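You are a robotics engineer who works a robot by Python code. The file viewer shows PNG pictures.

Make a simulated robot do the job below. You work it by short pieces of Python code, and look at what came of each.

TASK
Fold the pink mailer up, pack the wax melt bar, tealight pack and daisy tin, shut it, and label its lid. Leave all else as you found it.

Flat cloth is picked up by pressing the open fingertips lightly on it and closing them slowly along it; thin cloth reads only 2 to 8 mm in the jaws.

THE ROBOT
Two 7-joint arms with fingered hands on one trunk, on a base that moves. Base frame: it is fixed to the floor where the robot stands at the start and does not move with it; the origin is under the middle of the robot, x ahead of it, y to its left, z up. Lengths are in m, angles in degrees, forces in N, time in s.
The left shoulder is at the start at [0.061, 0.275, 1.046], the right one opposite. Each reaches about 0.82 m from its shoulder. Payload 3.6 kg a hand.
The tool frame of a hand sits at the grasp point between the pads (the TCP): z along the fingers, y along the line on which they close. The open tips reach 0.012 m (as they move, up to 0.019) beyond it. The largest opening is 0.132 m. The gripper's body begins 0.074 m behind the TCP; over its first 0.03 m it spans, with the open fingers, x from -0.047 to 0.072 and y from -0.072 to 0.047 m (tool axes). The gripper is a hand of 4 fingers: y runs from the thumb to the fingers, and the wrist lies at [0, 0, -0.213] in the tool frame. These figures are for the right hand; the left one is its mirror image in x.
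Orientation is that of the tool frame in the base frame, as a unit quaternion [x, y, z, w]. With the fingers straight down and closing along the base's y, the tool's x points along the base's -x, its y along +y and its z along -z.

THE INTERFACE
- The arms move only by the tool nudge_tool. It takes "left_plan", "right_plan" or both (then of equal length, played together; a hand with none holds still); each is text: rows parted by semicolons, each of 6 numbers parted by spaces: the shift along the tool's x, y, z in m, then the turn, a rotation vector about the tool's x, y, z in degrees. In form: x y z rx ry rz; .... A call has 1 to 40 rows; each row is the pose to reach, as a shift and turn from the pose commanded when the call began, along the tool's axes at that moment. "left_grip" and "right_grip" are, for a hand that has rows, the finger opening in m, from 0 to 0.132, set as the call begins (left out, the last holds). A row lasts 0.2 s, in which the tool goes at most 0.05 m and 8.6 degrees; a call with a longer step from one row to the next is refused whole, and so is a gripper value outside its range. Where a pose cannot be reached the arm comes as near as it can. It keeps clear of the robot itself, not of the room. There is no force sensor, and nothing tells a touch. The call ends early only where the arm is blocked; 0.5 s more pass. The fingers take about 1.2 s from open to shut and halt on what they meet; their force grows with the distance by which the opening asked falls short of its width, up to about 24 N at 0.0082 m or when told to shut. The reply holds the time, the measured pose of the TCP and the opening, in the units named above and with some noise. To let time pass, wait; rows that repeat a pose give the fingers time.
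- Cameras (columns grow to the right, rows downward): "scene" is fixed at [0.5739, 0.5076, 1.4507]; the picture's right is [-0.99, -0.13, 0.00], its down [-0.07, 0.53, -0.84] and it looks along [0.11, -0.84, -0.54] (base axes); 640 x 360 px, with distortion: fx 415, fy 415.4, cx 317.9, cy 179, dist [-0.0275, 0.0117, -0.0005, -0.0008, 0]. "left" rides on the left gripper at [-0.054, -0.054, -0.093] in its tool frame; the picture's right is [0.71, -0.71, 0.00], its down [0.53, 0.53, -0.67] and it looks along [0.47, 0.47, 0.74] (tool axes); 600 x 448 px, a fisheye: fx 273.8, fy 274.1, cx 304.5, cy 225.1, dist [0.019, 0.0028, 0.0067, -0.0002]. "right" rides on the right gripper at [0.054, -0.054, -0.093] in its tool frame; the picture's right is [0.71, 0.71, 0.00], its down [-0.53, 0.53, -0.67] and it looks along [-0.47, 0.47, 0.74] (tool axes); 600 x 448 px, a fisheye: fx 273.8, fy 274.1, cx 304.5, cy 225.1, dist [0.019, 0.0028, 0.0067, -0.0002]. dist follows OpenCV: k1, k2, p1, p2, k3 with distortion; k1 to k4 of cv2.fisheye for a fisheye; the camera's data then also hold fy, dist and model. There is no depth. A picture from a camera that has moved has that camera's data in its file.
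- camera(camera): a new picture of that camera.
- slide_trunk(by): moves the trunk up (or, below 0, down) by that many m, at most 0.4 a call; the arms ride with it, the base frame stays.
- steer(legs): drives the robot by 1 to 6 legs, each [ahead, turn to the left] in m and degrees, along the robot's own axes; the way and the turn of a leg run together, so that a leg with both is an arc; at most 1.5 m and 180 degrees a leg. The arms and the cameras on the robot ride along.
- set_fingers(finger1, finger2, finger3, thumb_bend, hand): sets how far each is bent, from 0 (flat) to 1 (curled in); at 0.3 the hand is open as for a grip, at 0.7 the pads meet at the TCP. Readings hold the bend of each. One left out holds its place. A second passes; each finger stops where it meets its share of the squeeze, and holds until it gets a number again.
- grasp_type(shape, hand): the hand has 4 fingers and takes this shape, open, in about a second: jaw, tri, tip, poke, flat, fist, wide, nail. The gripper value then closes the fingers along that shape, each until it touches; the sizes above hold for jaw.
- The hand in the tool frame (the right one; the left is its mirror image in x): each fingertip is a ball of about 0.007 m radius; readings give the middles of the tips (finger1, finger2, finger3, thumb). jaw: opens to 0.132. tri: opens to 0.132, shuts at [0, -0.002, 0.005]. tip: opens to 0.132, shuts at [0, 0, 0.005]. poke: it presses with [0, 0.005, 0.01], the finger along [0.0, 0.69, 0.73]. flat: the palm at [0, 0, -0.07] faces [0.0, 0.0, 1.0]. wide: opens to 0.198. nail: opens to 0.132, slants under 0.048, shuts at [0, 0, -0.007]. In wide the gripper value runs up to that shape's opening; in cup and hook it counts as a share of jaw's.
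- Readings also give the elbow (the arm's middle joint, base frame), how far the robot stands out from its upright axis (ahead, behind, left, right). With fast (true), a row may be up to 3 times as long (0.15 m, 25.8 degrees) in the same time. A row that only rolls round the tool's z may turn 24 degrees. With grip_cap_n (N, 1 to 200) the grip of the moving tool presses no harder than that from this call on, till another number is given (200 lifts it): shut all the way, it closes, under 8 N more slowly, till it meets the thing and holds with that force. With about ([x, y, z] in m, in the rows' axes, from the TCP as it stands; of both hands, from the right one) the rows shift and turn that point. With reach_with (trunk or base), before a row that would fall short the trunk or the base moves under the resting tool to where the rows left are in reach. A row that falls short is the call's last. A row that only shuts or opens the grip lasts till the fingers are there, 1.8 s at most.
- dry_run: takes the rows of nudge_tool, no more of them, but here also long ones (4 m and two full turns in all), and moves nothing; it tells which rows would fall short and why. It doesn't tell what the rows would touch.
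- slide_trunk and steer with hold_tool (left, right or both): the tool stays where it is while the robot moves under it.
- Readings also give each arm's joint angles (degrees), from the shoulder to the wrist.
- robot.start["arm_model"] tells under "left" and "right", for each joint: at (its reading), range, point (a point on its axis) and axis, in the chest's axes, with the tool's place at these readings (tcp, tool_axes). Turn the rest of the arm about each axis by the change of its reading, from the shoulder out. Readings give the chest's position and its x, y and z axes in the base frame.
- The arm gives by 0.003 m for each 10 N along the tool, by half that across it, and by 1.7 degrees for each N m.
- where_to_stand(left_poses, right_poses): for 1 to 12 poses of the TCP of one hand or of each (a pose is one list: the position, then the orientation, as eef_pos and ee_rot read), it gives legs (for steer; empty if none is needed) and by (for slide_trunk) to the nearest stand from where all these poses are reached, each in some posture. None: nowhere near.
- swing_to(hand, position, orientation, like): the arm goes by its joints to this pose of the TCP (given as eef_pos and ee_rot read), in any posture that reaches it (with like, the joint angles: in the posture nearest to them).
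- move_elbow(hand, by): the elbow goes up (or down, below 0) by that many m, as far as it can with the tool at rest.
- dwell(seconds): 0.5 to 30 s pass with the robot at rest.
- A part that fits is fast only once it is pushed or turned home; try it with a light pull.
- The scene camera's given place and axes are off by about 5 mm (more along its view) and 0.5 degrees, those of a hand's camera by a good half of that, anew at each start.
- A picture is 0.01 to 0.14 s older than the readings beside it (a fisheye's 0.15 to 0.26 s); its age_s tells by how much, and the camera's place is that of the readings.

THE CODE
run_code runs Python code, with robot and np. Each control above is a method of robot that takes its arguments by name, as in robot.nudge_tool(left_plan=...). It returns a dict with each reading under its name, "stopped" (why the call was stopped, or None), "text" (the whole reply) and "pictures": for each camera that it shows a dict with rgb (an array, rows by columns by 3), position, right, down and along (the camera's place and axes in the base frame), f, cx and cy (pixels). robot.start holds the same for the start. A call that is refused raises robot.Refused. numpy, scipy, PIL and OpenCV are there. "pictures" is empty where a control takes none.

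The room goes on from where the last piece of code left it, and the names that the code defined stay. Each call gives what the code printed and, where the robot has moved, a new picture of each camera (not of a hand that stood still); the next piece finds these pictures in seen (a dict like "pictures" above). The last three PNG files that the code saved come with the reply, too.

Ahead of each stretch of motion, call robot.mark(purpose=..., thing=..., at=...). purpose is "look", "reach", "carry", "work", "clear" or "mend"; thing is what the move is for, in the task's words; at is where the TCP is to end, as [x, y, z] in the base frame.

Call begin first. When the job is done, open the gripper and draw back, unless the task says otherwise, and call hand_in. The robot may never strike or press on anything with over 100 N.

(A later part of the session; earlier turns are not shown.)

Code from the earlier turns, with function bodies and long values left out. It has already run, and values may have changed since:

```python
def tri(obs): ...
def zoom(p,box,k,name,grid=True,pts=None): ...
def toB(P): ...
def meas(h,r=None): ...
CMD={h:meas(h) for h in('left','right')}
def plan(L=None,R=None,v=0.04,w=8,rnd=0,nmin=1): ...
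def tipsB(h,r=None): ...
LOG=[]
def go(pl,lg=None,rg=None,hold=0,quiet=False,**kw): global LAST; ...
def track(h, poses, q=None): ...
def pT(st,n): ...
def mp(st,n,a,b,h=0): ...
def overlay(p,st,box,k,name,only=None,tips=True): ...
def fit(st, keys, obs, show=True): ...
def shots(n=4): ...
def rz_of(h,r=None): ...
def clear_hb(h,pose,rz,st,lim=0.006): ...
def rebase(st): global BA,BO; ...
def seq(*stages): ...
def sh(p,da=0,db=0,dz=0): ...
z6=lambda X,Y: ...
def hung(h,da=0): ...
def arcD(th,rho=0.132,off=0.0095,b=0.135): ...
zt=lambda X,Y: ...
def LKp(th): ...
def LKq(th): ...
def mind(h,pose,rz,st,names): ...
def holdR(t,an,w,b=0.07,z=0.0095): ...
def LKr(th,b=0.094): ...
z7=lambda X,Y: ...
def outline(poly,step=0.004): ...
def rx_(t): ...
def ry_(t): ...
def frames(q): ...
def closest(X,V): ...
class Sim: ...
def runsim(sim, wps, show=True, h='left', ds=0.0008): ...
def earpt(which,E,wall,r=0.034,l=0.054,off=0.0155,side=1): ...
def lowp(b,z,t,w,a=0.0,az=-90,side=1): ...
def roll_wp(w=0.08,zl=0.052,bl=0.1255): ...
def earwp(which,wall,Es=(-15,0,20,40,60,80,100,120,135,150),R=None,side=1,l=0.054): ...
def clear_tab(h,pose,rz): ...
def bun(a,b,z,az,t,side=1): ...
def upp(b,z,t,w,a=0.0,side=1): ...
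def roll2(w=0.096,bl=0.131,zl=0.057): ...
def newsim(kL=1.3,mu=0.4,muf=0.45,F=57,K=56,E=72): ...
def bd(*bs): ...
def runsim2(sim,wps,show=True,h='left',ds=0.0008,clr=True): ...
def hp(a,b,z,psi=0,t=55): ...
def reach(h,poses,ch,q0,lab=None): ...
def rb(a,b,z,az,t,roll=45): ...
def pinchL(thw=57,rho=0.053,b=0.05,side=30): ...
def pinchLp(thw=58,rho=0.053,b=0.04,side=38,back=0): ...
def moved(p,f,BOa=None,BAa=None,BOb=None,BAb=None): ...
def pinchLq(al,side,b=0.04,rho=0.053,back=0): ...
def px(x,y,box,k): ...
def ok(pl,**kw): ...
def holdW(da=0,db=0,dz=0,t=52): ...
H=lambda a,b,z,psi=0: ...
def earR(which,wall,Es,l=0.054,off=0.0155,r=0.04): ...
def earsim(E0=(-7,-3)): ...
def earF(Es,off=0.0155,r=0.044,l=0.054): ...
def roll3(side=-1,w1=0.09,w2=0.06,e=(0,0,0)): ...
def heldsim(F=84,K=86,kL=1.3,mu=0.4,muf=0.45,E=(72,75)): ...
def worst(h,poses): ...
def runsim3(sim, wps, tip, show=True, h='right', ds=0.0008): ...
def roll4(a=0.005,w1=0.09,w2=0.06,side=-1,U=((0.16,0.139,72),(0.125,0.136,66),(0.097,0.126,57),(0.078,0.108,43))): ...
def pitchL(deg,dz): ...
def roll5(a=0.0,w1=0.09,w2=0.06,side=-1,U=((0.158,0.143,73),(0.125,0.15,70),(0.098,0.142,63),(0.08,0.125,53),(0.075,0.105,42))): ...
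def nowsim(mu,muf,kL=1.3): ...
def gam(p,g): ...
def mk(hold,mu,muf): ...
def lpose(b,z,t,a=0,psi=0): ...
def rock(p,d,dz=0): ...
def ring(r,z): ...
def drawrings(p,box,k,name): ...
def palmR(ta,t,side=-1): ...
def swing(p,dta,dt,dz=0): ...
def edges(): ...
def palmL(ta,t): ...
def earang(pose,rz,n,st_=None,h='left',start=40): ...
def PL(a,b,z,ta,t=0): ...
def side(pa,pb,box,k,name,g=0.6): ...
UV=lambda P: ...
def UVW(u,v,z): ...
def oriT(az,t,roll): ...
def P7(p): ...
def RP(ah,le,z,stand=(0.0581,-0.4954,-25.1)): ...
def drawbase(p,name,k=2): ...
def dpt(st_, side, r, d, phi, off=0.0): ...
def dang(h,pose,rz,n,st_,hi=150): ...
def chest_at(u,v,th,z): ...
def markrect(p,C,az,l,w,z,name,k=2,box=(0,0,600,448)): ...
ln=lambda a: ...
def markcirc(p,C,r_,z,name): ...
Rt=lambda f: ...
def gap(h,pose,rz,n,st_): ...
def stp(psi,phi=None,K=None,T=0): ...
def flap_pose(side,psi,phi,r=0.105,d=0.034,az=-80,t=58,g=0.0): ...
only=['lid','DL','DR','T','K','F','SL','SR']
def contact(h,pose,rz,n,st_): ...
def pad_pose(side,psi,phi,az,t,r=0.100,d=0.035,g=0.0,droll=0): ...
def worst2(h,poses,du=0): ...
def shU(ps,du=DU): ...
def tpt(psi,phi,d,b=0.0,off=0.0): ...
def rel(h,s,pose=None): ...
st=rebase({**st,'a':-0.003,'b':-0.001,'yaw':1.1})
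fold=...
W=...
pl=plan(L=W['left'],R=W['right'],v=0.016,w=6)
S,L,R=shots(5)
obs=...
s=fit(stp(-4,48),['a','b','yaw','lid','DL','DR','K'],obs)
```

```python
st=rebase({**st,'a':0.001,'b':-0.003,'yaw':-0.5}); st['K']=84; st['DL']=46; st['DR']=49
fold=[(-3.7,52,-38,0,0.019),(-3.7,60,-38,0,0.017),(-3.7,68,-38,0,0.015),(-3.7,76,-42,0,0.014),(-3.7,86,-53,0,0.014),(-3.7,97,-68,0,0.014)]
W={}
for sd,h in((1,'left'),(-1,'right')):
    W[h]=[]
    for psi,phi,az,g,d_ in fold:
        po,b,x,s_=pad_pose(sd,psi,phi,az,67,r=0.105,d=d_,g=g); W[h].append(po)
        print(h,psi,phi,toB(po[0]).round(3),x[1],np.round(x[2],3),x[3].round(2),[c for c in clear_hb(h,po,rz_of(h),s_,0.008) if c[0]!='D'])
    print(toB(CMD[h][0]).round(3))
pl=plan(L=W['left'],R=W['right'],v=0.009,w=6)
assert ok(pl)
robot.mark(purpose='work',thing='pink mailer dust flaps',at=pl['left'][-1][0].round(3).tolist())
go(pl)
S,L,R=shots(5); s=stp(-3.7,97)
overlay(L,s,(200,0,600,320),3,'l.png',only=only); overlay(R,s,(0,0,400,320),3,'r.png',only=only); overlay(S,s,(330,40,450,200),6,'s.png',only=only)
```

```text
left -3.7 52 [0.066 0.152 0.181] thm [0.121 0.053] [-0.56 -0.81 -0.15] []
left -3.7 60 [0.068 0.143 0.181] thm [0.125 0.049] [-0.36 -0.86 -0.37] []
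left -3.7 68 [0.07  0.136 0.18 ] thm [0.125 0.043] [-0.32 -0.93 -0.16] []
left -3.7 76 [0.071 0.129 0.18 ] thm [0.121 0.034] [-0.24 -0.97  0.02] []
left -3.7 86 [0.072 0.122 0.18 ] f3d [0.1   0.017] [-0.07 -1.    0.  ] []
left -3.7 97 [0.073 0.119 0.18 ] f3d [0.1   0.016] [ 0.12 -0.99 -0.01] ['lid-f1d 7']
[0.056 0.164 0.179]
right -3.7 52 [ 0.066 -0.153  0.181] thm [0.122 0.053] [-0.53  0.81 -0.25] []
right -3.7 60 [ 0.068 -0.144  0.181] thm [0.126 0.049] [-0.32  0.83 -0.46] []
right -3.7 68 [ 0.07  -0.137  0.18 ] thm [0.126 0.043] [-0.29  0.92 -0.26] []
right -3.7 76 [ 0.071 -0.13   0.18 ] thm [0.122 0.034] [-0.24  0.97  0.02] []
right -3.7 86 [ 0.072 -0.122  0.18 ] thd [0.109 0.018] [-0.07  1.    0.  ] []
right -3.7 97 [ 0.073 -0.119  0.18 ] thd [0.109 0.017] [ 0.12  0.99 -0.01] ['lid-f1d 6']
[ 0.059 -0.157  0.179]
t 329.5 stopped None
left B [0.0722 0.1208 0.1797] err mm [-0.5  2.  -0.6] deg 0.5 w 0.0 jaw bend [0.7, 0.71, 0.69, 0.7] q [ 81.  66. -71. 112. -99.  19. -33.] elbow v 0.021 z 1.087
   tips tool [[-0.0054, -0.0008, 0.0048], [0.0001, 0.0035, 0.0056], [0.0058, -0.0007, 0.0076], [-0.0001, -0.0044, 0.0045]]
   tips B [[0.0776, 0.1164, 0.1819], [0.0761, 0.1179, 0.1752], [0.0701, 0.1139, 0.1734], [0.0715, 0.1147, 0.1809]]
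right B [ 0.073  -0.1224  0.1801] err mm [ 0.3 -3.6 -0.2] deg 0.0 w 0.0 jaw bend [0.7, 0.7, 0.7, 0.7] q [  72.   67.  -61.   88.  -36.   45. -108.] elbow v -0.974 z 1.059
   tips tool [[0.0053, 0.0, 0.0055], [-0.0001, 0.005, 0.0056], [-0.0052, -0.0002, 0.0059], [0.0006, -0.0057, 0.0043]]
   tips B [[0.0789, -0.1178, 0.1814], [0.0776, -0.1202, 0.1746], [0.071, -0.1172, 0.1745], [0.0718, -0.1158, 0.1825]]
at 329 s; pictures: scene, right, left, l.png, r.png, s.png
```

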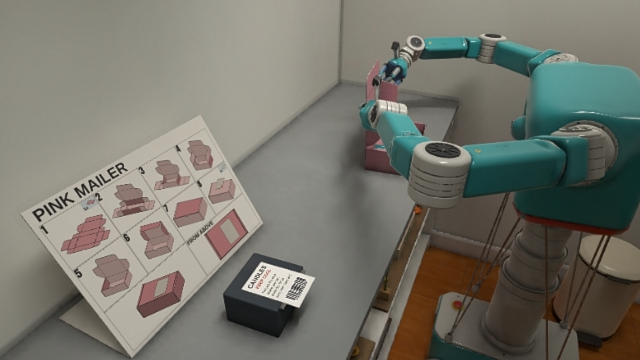

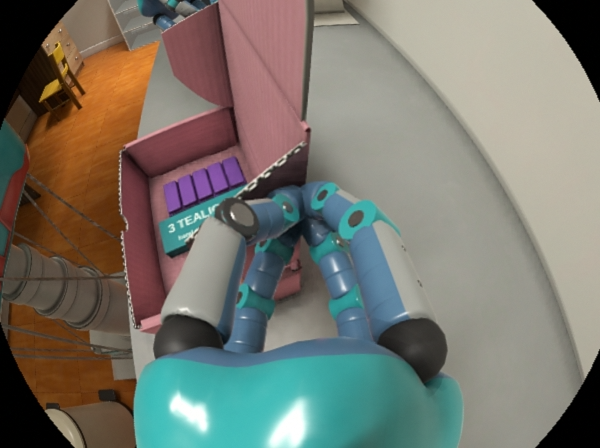

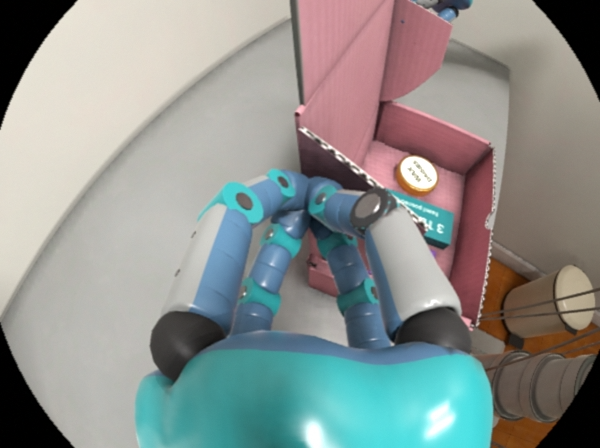

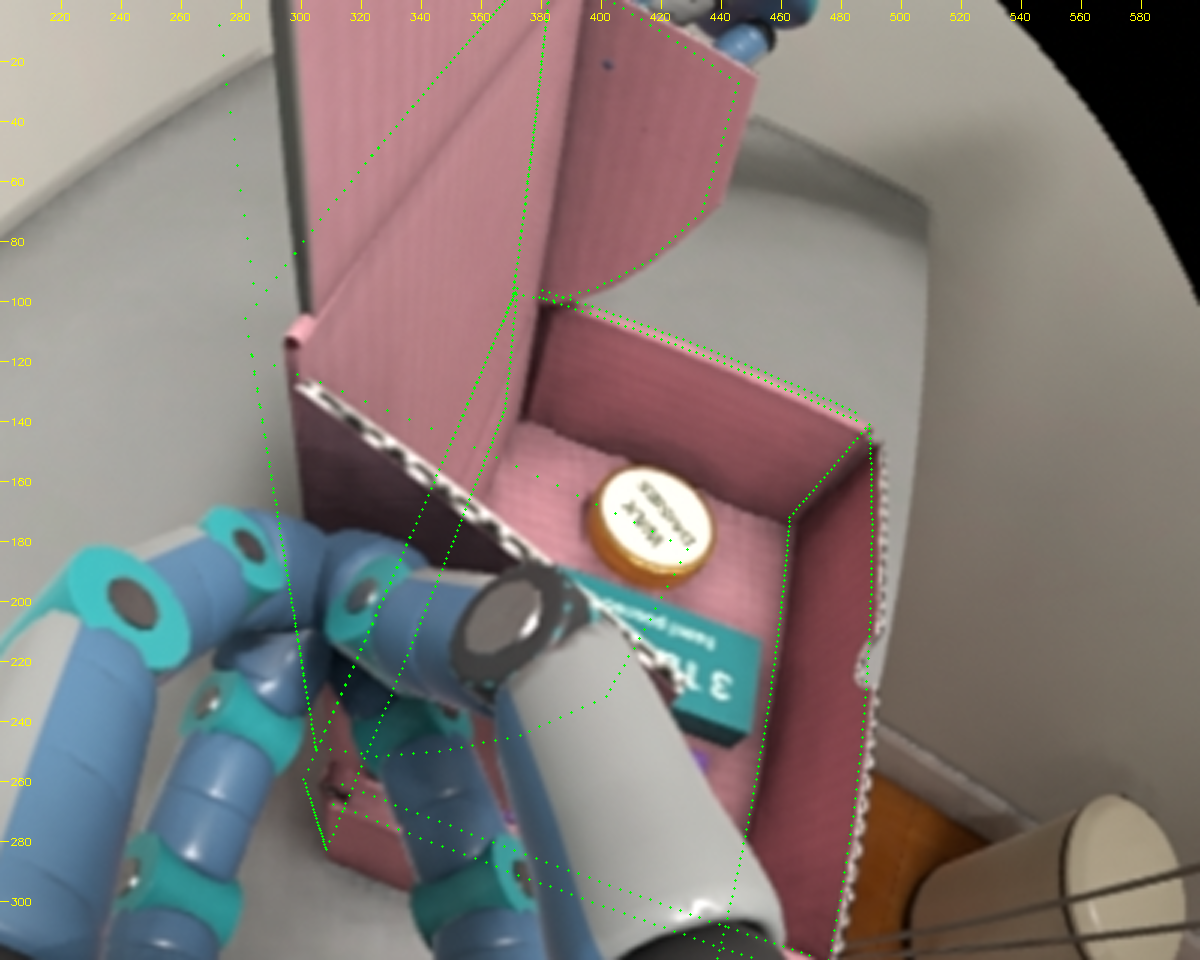

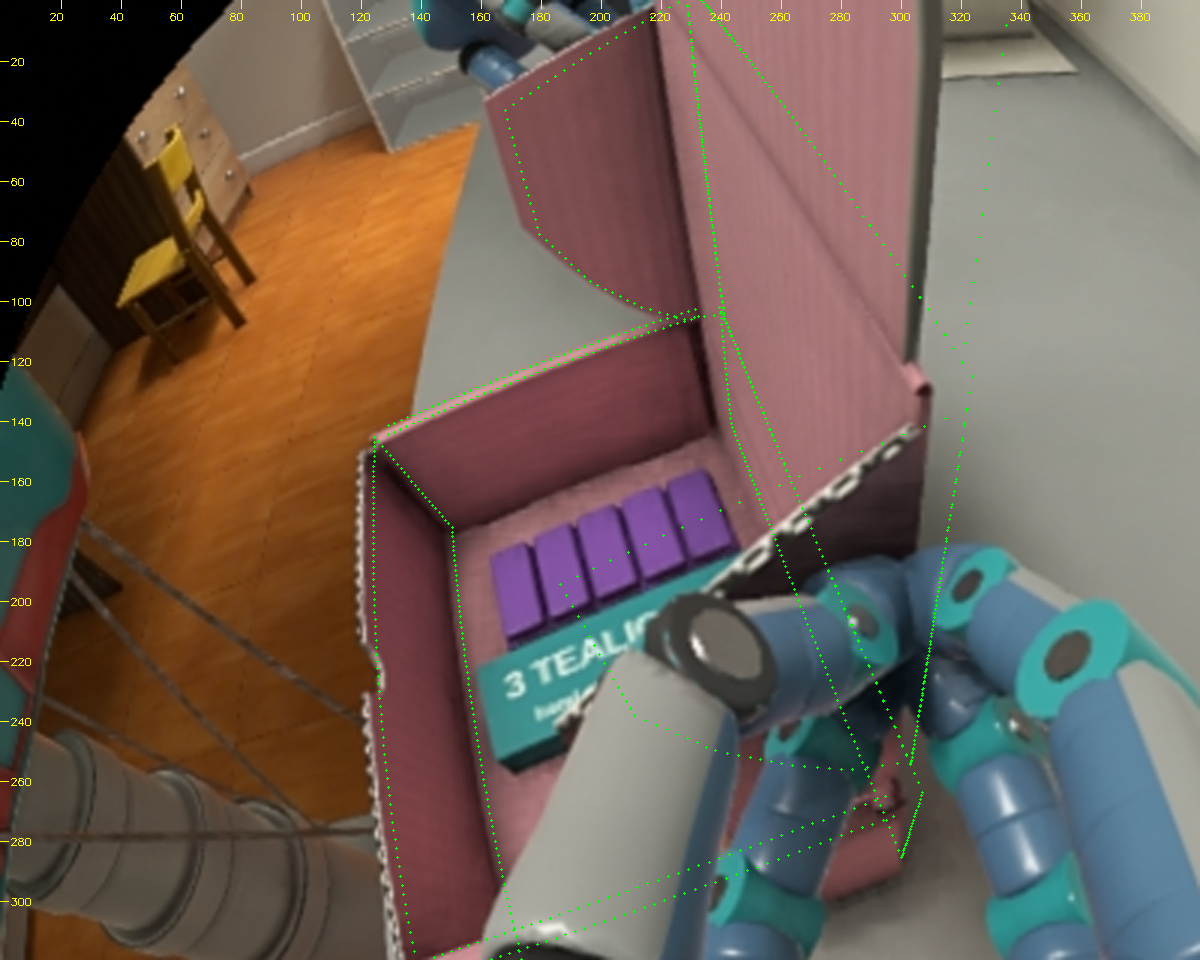

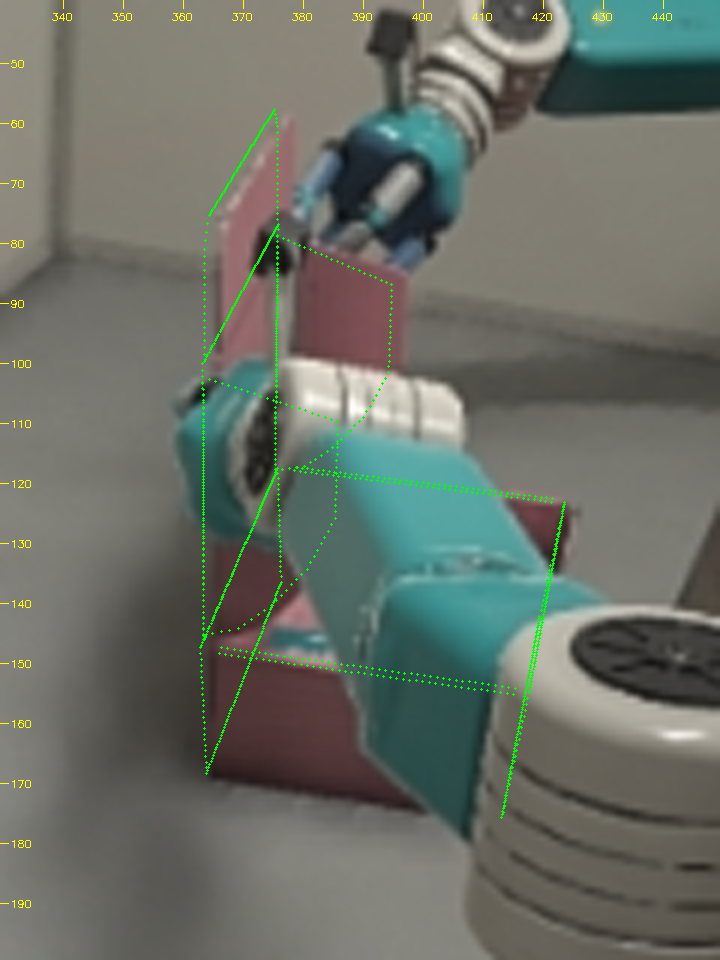

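```python
obs=[(L,'lid',0.2895,0.104,(299,109)),(L,'lid',0.283,0.104,(300,128)),(L,'DL',0.2613,0.167,(427,228)),(L,'DR',0.2613,-0.167,(452,26)),(L,'DR',0.212,-0.167,(440,68)),(L,'F',-0.1453,-0.1128,(493,148)),(L,'lid',0.1453,-0.106,(380,101)),
(R,'lid',0.2895,-0.104,(306,125)),(R,'lid',0.283,-0.104,(306,143)),(R,'DR',0.2613,-0.167,(184,241)),(R,'DL',0.2613,0.167,(162,33)),(R,'DL',0.212,0.167,(174,75)),(R,'F',-0.1453,0.1128,(121,151)),(R,'lid',0.1453,0.106,(234,108)),
(S,'DR',0.2613,-0.167,(397.5,85.5)),(S,'F',-0.1453,-0.1128,(426,124))]
s=fit(stp(-2,85,K=86),['a','b','z','yaw','lid','DL','DR','F'],obs); print('psi',s['K']+s['lid']-90)
for h,n in(('left','DL'),('right','DR')):
    print(h,contact(h,meas(h),rz_of(h),n,s),rel(h,s).round(4)); R_,t=pT(s,n); print(np.round((tipsB(h)-t)@R_-[0.1453,0.104*(1 if n=='DL' else -1),0],4))
for nm,pa,pb in(('DL corner',(427,228),(162,33)),('DR corner',(452,26),(184,241))):
    X,e=tri([(L,pa),(R,pb)]); print(nm,toB(X).round(4),np.round(e,4))
overlay(L,s,(200,0,600,320),3,'l.png',only=only); overlay(R,s,(0,0,400,320),3,'r.png',only=only)
```

```text
{'a': -0.0037, 'b': 0.0007, 'z': 0.0004, 'yaw': -0.2, 'lid': 0.6, 'DL': 78.7, 'DR': 76.9, 'F': 82.3} res [4.3 2.8 4.7 2.1 3.6 3.1 4.4 6.5 0.9 1.3 0.9 3.2 2.9 2.7 0.1 0.5]
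psi -3.4031281749160627
left (np.float64(-0.0028186643083051455), 'f3d', (np.float64(0.101), np.float64(0.013)), array([-0.1997672 , -0.97977421,  0.01164312])) [ 0.1061  0.0104 -0.0103]
[[ 0.1105  0.0071 -0.0108]
 [ 0.1037  0.0085 -0.0121]
 [ 0.1016  0.0134 -0.007 ]
 [ 0.1091  0.0127 -0.0079]]
right (np.float64(-0.0006968613813504671), 'thd', (np.float64(0.11), np.float64(0.013)), array([-0.22156405,  0.97505361,  0.01341031])) [ 0.1066  0.0096 -0.0127]
[[ 0.1101 -0.0057 -0.0132]
 [ 0.1033 -0.0071 -0.0154]
 [ 0.1028 -0.0129 -0.011 ]
 [ 0.1108 -0.0122 -0.0097]]
DL corner [0.0216 0.1167 0.1904] [0.0014 0.0014]
DR corner [ 0.0197 -0.1173  0.1891] [0.0005 0.0005]
at 329 s; pictures: l.png, r.png
```

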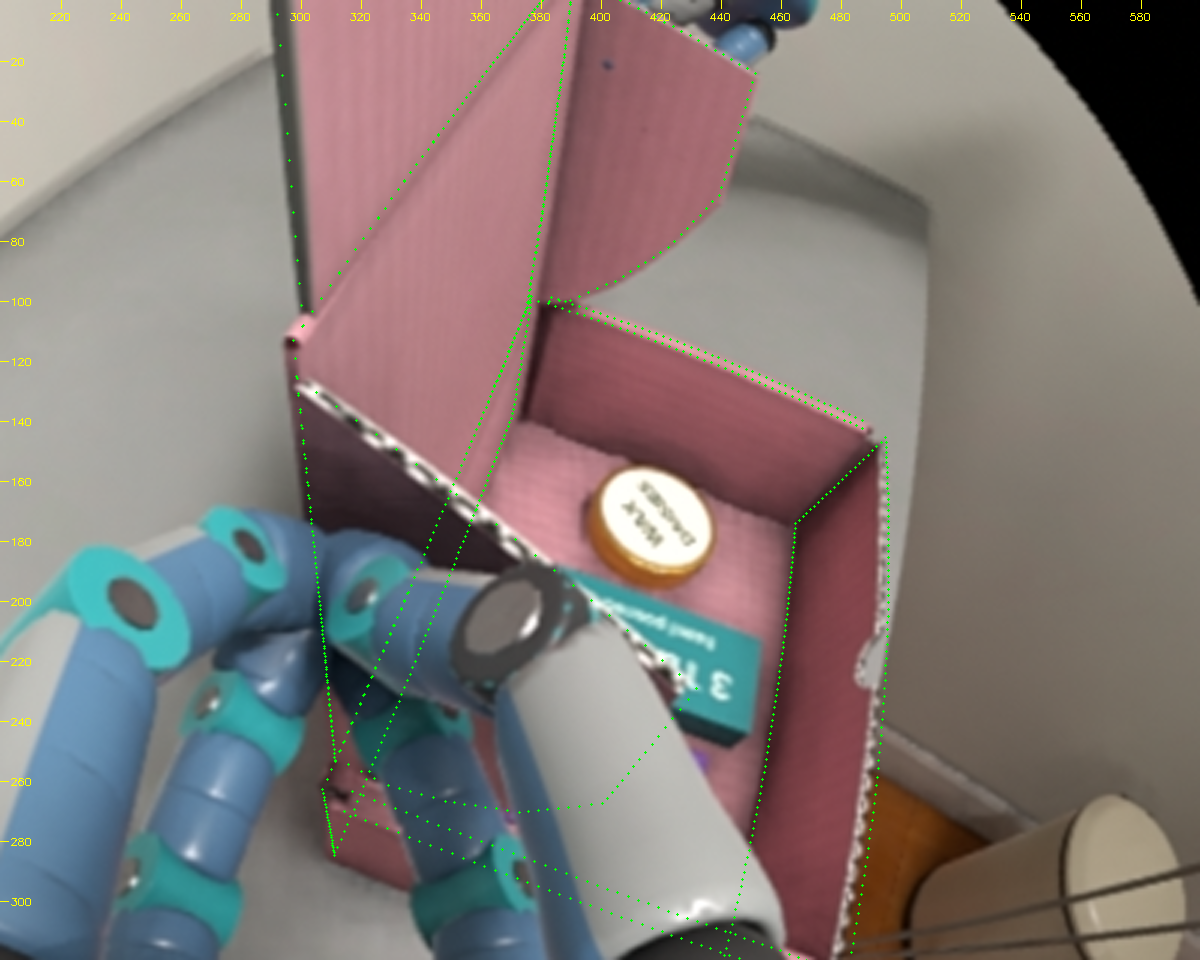

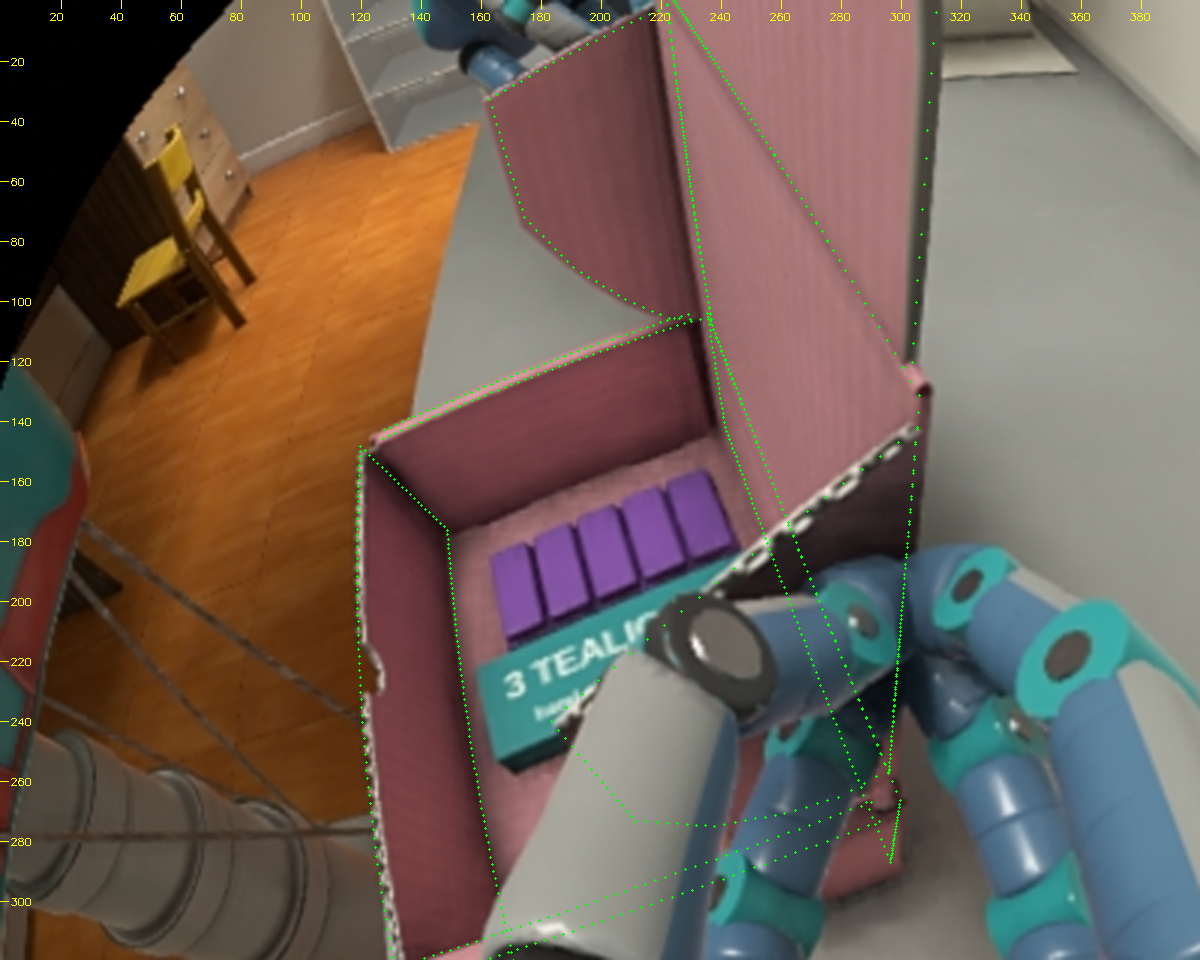

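```python
st=rebase({**st,'a':-0.0037,'b':0.0005,'yaw':-0.2}); st['K']=86.5
def arc_az(psi,r,d):
    P=dpt(stp(psi),1,r,d,90,0); return np.array([P[0],0,P[2]])
C0={h:CMD[h] for h in CMD}; A0=arc_az(-3.4,0.106,0.010)
def dragp(h,psi,r,sq,d=0.010):
    v=arc_az(psi,r,d)-A0; return sh(C0[h],v[0],-sq if h=='left' else sq,v[2])
W={h:[dragp(h,*x) for x in((-3,0.105,0.004),(4,0.1025,0.0048),(11,0.101,0.0048),(18,0.100,0.0048))] for h in CMD}
for h in W: print([toB(p[0]).round(4).tolist() for p in W[h]])
pl=seq(dict(L=W['left'][:1],R=W['right'][:1],v=0.004),dict(L=W['left'][1:],R=W['right'][1:],v=0.010))
assert ok(pl)
robot.mark(purpose='work',thing='pink mailer lid',at=pl['left'][-1][0].round(3).tolist())
go(pl)
S,L,R=shots(5); s=stp(18,92)
overlay(L,s,(200,0,600,320),3,'l.png',only=only); overlay(R,s,(0,0,400,320),3,'r.png',only=only); overlay(S,s,(330,40,450,200),6,'s.png',only=only)
```

```text
[[0.0752, 0.1145, 0.1793], [0.0626, 0.1137, 0.1755], [0.0506, 0.1137, 0.1712], [0.0393, 0.1137, 0.166]]
[[0.076, -0.115, 0.1793], [0.0634, -0.1142, 0.1755], [0.0514, -0.1142, 0.1712], [0.0401, -0.1142, 0.166]]
t 331.1 stopped None
left B [0.0401 0.1161 0.1669] err mm [0.8 2.4 0.9] deg 0.5 w 0.0 jaw bend [0.7, 0.7, 0.69, 0.7] q [  74.   65.  -67.  120. -118.   22.  -17.] elbow v 0.028 z 1.065
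   tips tool [[-0.0078, -0.0001, 0.005], [0.0, 0.0052, 0.0059], [0.0058, -0.0007, 0.0076], [0.0005, -0.0021, 0.005]]
   tips B [[0.0477, 0.1119, 0.1701], [0.045, 0.1138, 0.1612], [0.038, 0.1092, 0.1606], [0.0403, 0.1107, 0.166]]
right B [ 0.0423 -0.1196  0.1664] err mm [ 2.2 -5.4  0.4] deg 0.4 w 0.0 jaw bend [0.7, 0.7, 0.7, 0.7] q [  68.   71.  -60.   98.  -36.   39. -108.] elbow v -0.994 z 1.060
   tips tool [[0.0053, 0.0, 0.0055], [-0.0001, 0.005, 0.0056], [-0.0052, -0.0002, 0.0059], [0.0006, -0.0057, 0.0043]]
   tips B [[0.0482, -0.1149, 0.1677], [0.0469, -0.1174, 0.1609], [0.0403, -0.1144, 0.1608], [0.041, -0.113, 0.1688]]
at 331 s; pictures: scene, right, left, l.png, r.png, s.png
```

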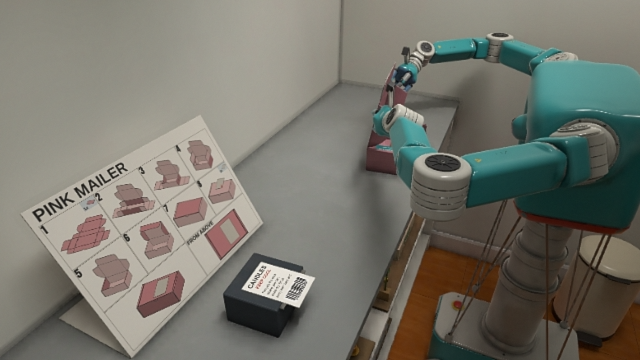

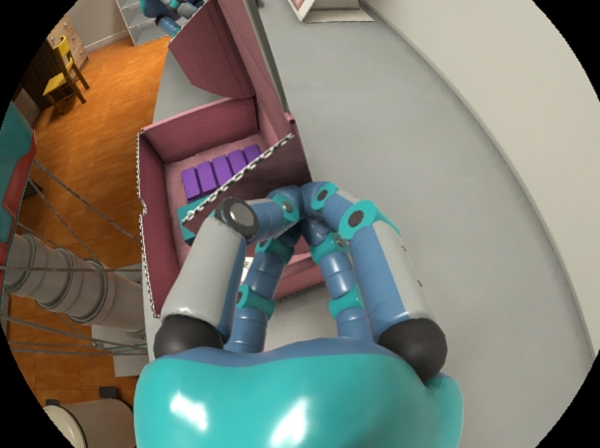

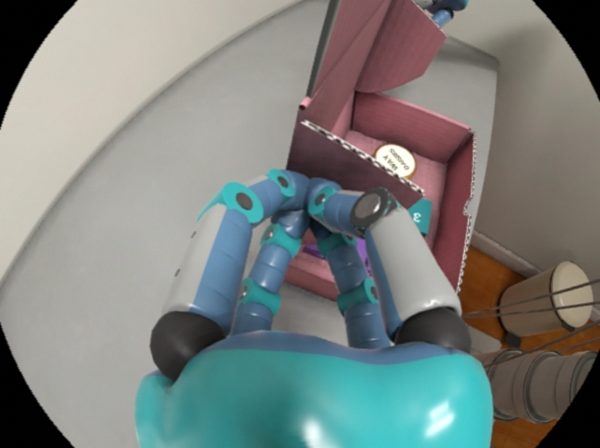

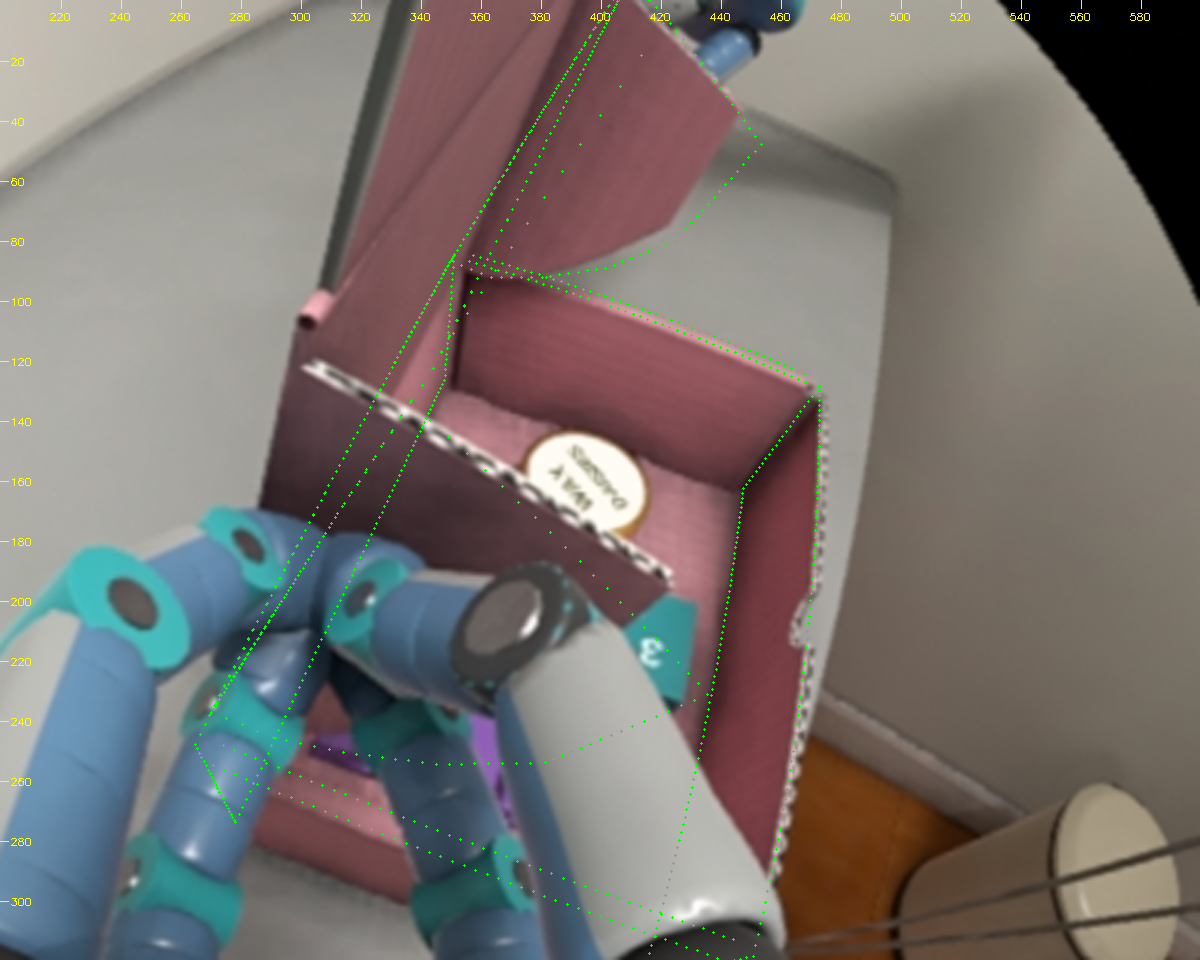

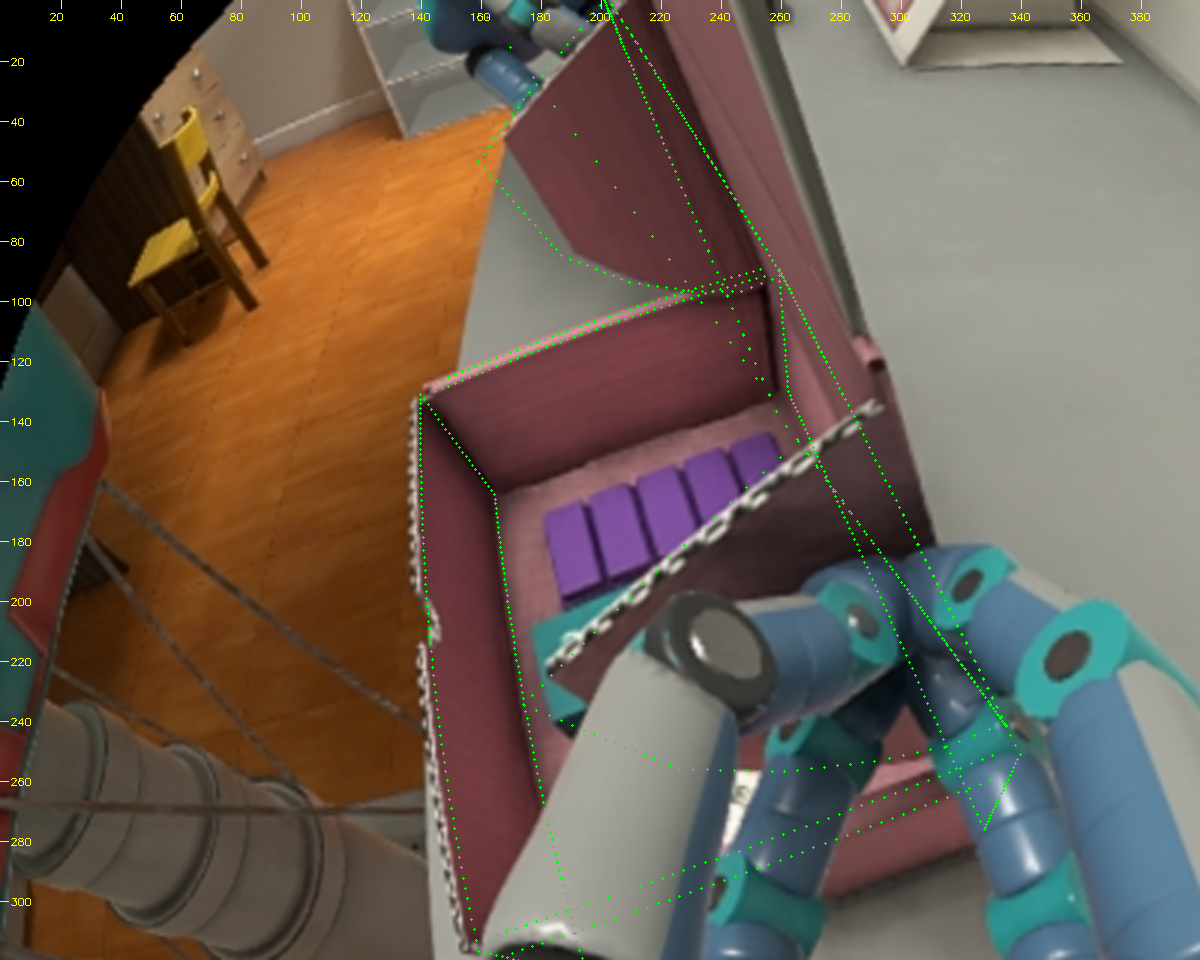

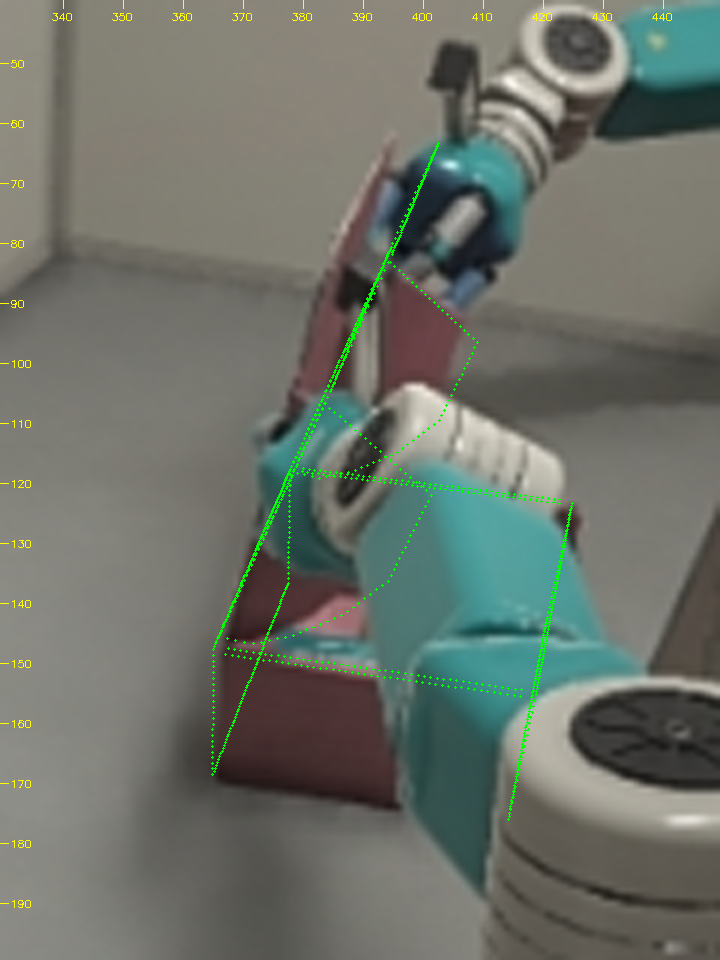

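```python
obs=[(L,'lid',0.2895,0.104,(305,102)),(L,'lid',0.283,0.104,(303,121)),(L,'DL',0.2613,0.167,(423,193)),(L,'DR',0.2613,-0.167,(447,37)),(L,'DR',0.212,-0.167,(423,74)),(L,'F',-0.1453,-0.1128,(474,135)),(L,'lid',0.1453,-0.106,(355,89)),
(R,'lid',0.2895,-0.104,(290,118)),(R,'lid',0.283,-0.104,(292,135)),(R,'DR',0.2613,-0.167,(182,222)),(R,'DL',0.2613,0.167,(168,46)),(R,'DL',0.212,0.167,(191,84)),(R,'F',-0.1453,0.1128,(139,134)),(R,'lid',0.1453,0.106,(255,95))]
s=fit(stp(12,90,K=87),['a','b','z','yaw','lid','DL','DR','F'],obs); print('psi',s['K']+s['lid']-90)
for h,n in(('left','DL'),('right','DR')):
    print(h,contact(h,meas(h),rz_of(h),n,s),rel(h,s).round(4))
for nm,pa,pb in(('DL corner',(423,193),(168,46)),('DR corner',(447,37),(182,222))):
    X,e=tri([(L,pa),(R,pb)]); print(nm,toB(X).round(4),np.round(e,4))
```

```text
{'a': -0.002, 'b': 0.0007, 'z': 0.0003, 'yaw': -0.5, 'lid': 14.6, 'DL': 103.8, 'DR': 91.2, 'F': 84.8} res [4.2 2.8 3.7 1.9 2.  3.8 3.1 3.6 2.7 1.5 1.6 0.9 1.9 4.7]
psi 11.606126926140718
left (np.float64(-0.0007159331601282722), 'f1d', (np.float64(0.103), np.float64(0.007)), array([ 0.22583917, -0.97298059,  0.04801498])) [ 0.0988  0.0132 -0.011 ]
right (np.float64(-0.0006317563041441847), 'thd', (np.float64(0.102), np.float64(0.014)), array([0.02839329, 0.9995882 , 0.00415337])) [ 0.0975  0.0114 -0.0119]
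DL corner [-0.0051  0.0906  0.1726] [0.0002 0.0002]
DR corner [-0.0087 -0.1021  0.1721] [0.0005 0.0005]
at 331 s; pictures: none, as the robot has not moved
```

```python
st=rebase({**st,'a':-0.002,'b':0.0005,'yaw':-0.4}); st['K']=87
C0={h:CMD[h] for h in CMD}; A0=arc_az(11.6,0.098,0.012)
def dragp(h,psi,r,db,d=0.012):
    v=arc_az(psi,r,d)-A0; return sh(C0[h],v[0],db,v[2])
W={h:[dragp(h,*x) for x in((20,0.097,0.0008),(29,0.0965,0.0008),(38,0.096,0.0008))] for h in CMD}
pl=plan(L=W['left'],R=W['right'],v=0.012)
assert ok(pl); print(worst('right',pl['right']))
robot.mark(purpose='work',thing='pink mailer lid',at=pl['left'][-1][0].round(3).tolist())
go(pl)
S,L,R=shots(5); s=stp(38,96)
overlay(L,s,(200,0,600,320),3,'l.png',only=only); overlay(R,s,(0,0,400,320),3,'r.png',only=only); overlay(S,s,(330,40,450,200),6,'s.png',only=only)
```

```text
[-0.998, -1.003, -1.007, -1.011]
t 332.3 stopped None
left B [0.0036 0.1139 0.1414] err mm [ 0.2 -0.4  0.8] deg 0.5 w 0.0 jaw bend [0.7, 0.7, 0.69, 0.7] q [  65.   64.  -61.  128. -131.   28.   -9.] elbow v 0.033 z 1.028
   tips tool [[-0.0078, -0.0001, 0.005], [0.0, 0.0052, 0.0059], [0.0075, -0.0003, 0.0071], [0.0, -0.0035, 0.0068]]
   tips B [[0.0113, 0.1098, 0.1446], [0.0086, 0.1117, 0.1357], [0.0004, 0.1076, 0.1339], [0.0042, 0.1063, 0.141]]
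right B [ 0.0051 -0.1139  0.1387] err mm [-0.7 -0.3 -1.9] deg 0.2 w 0.0 jaw bend [0.7, 0.7, 0.7, 0.7] q [  62.   75.  -60.  108.  -37.   33. -109.] elbow v -1.013 z 1.055
   tips tool [[0.0053, 0.0, 0.0055], [-0.0001, 0.005, 0.0056], [-0.0052, -0.0002, 0.0059], [0.0006, -0.0057, 0.0043]]
   tips B [[0.0109, -0.1092, 0.14], [0.0097, -0.1117, 0.1332], [0.003, -0.1088, 0.1331], [0.0038, -0.1073, 0.1411]]
at 332 s; pictures: scene, right, left, l.png, r.png, s.png
```

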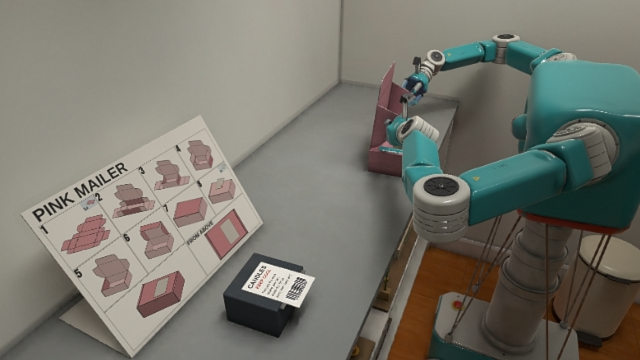

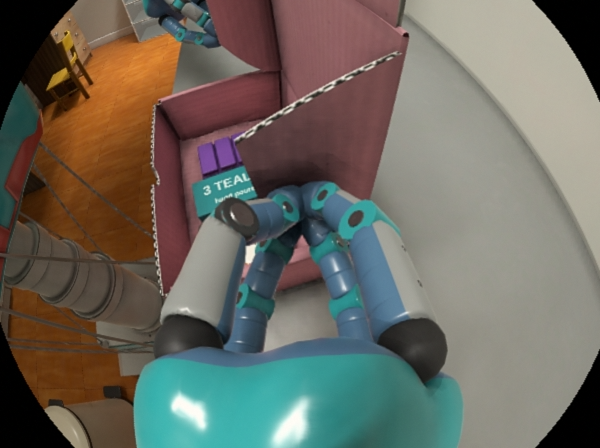

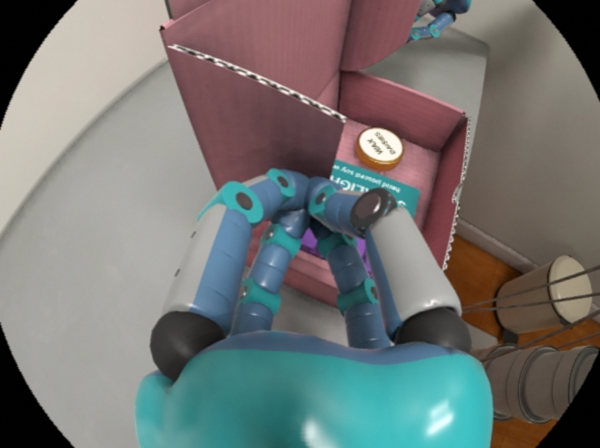

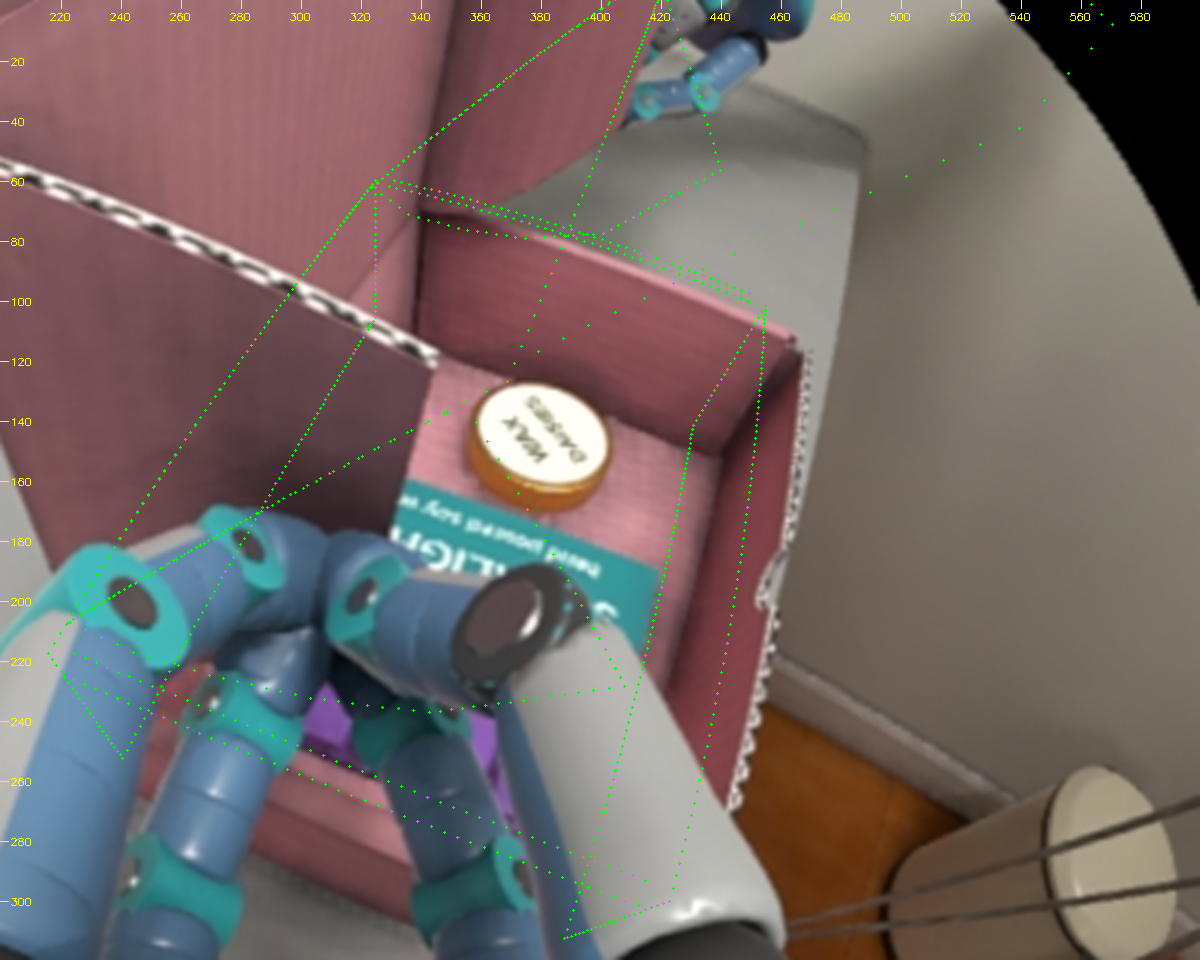

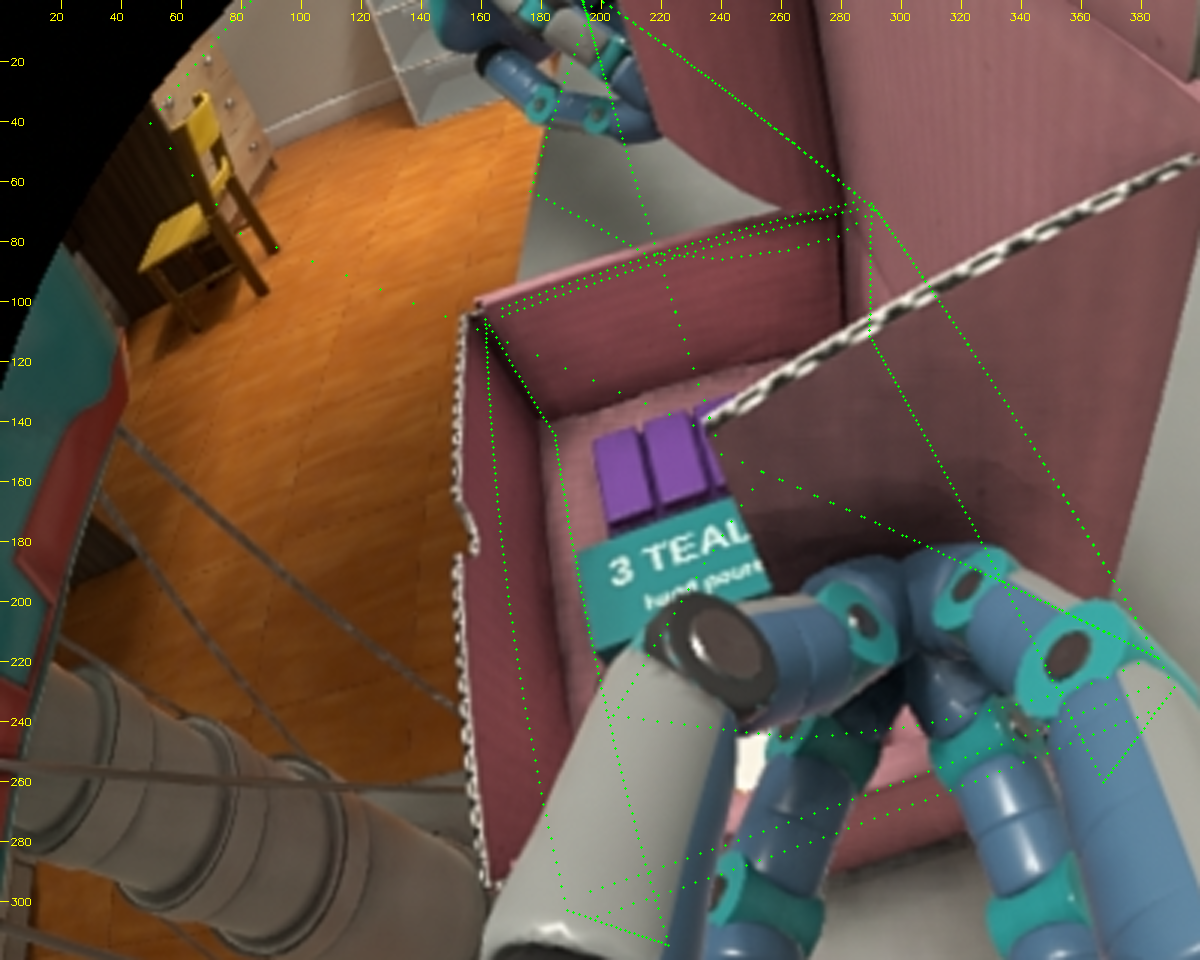

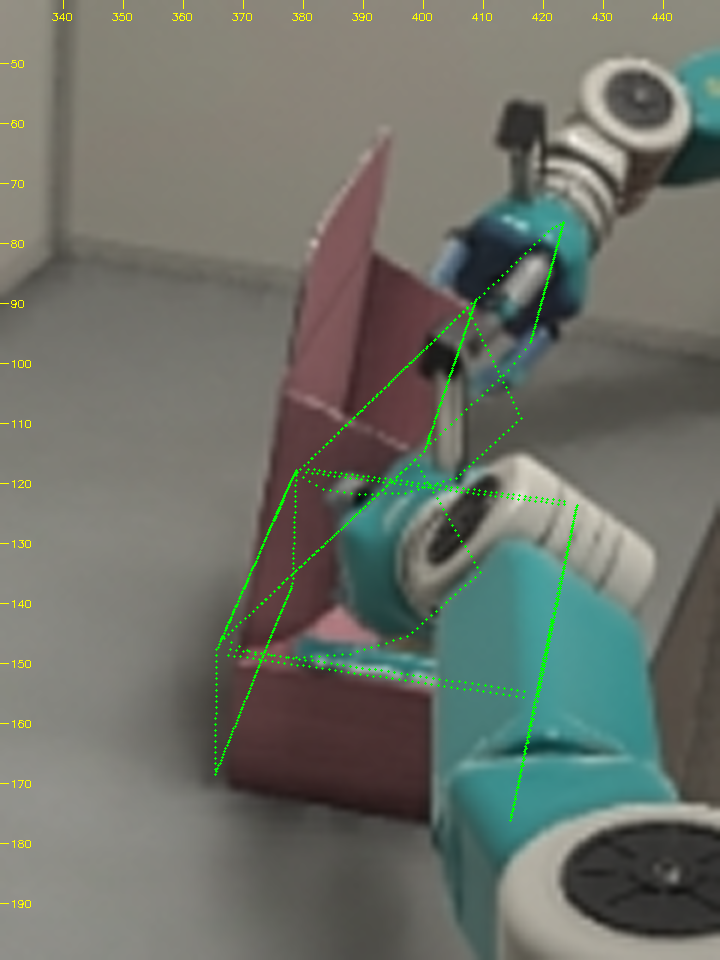

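```python
print([ (r.get('clock'),list(r.get('pictures',{}))) for r in LOG[-8:]])
def zg(p,box,k,name,g=0.6):
    q=dict(p); q['rgb']=(255*(p['rgb']/255.)**g).astype(np.uint8); zoom(q,box,k,name)
zg(L,(315,40,405,110),11,'l.png'); zg(R,(220,35,310,105),11,'r.png'); zg(S,(355,115,415,175),14,'s.png')
```

```text
[(319.7, []), (321.6, []), (323.9, []), (325.8, []), (327.3, []), (329.5, []), (331.1, []), (332.3, [])]
at 332 s; pictures: l.png, r.png, s.png
```

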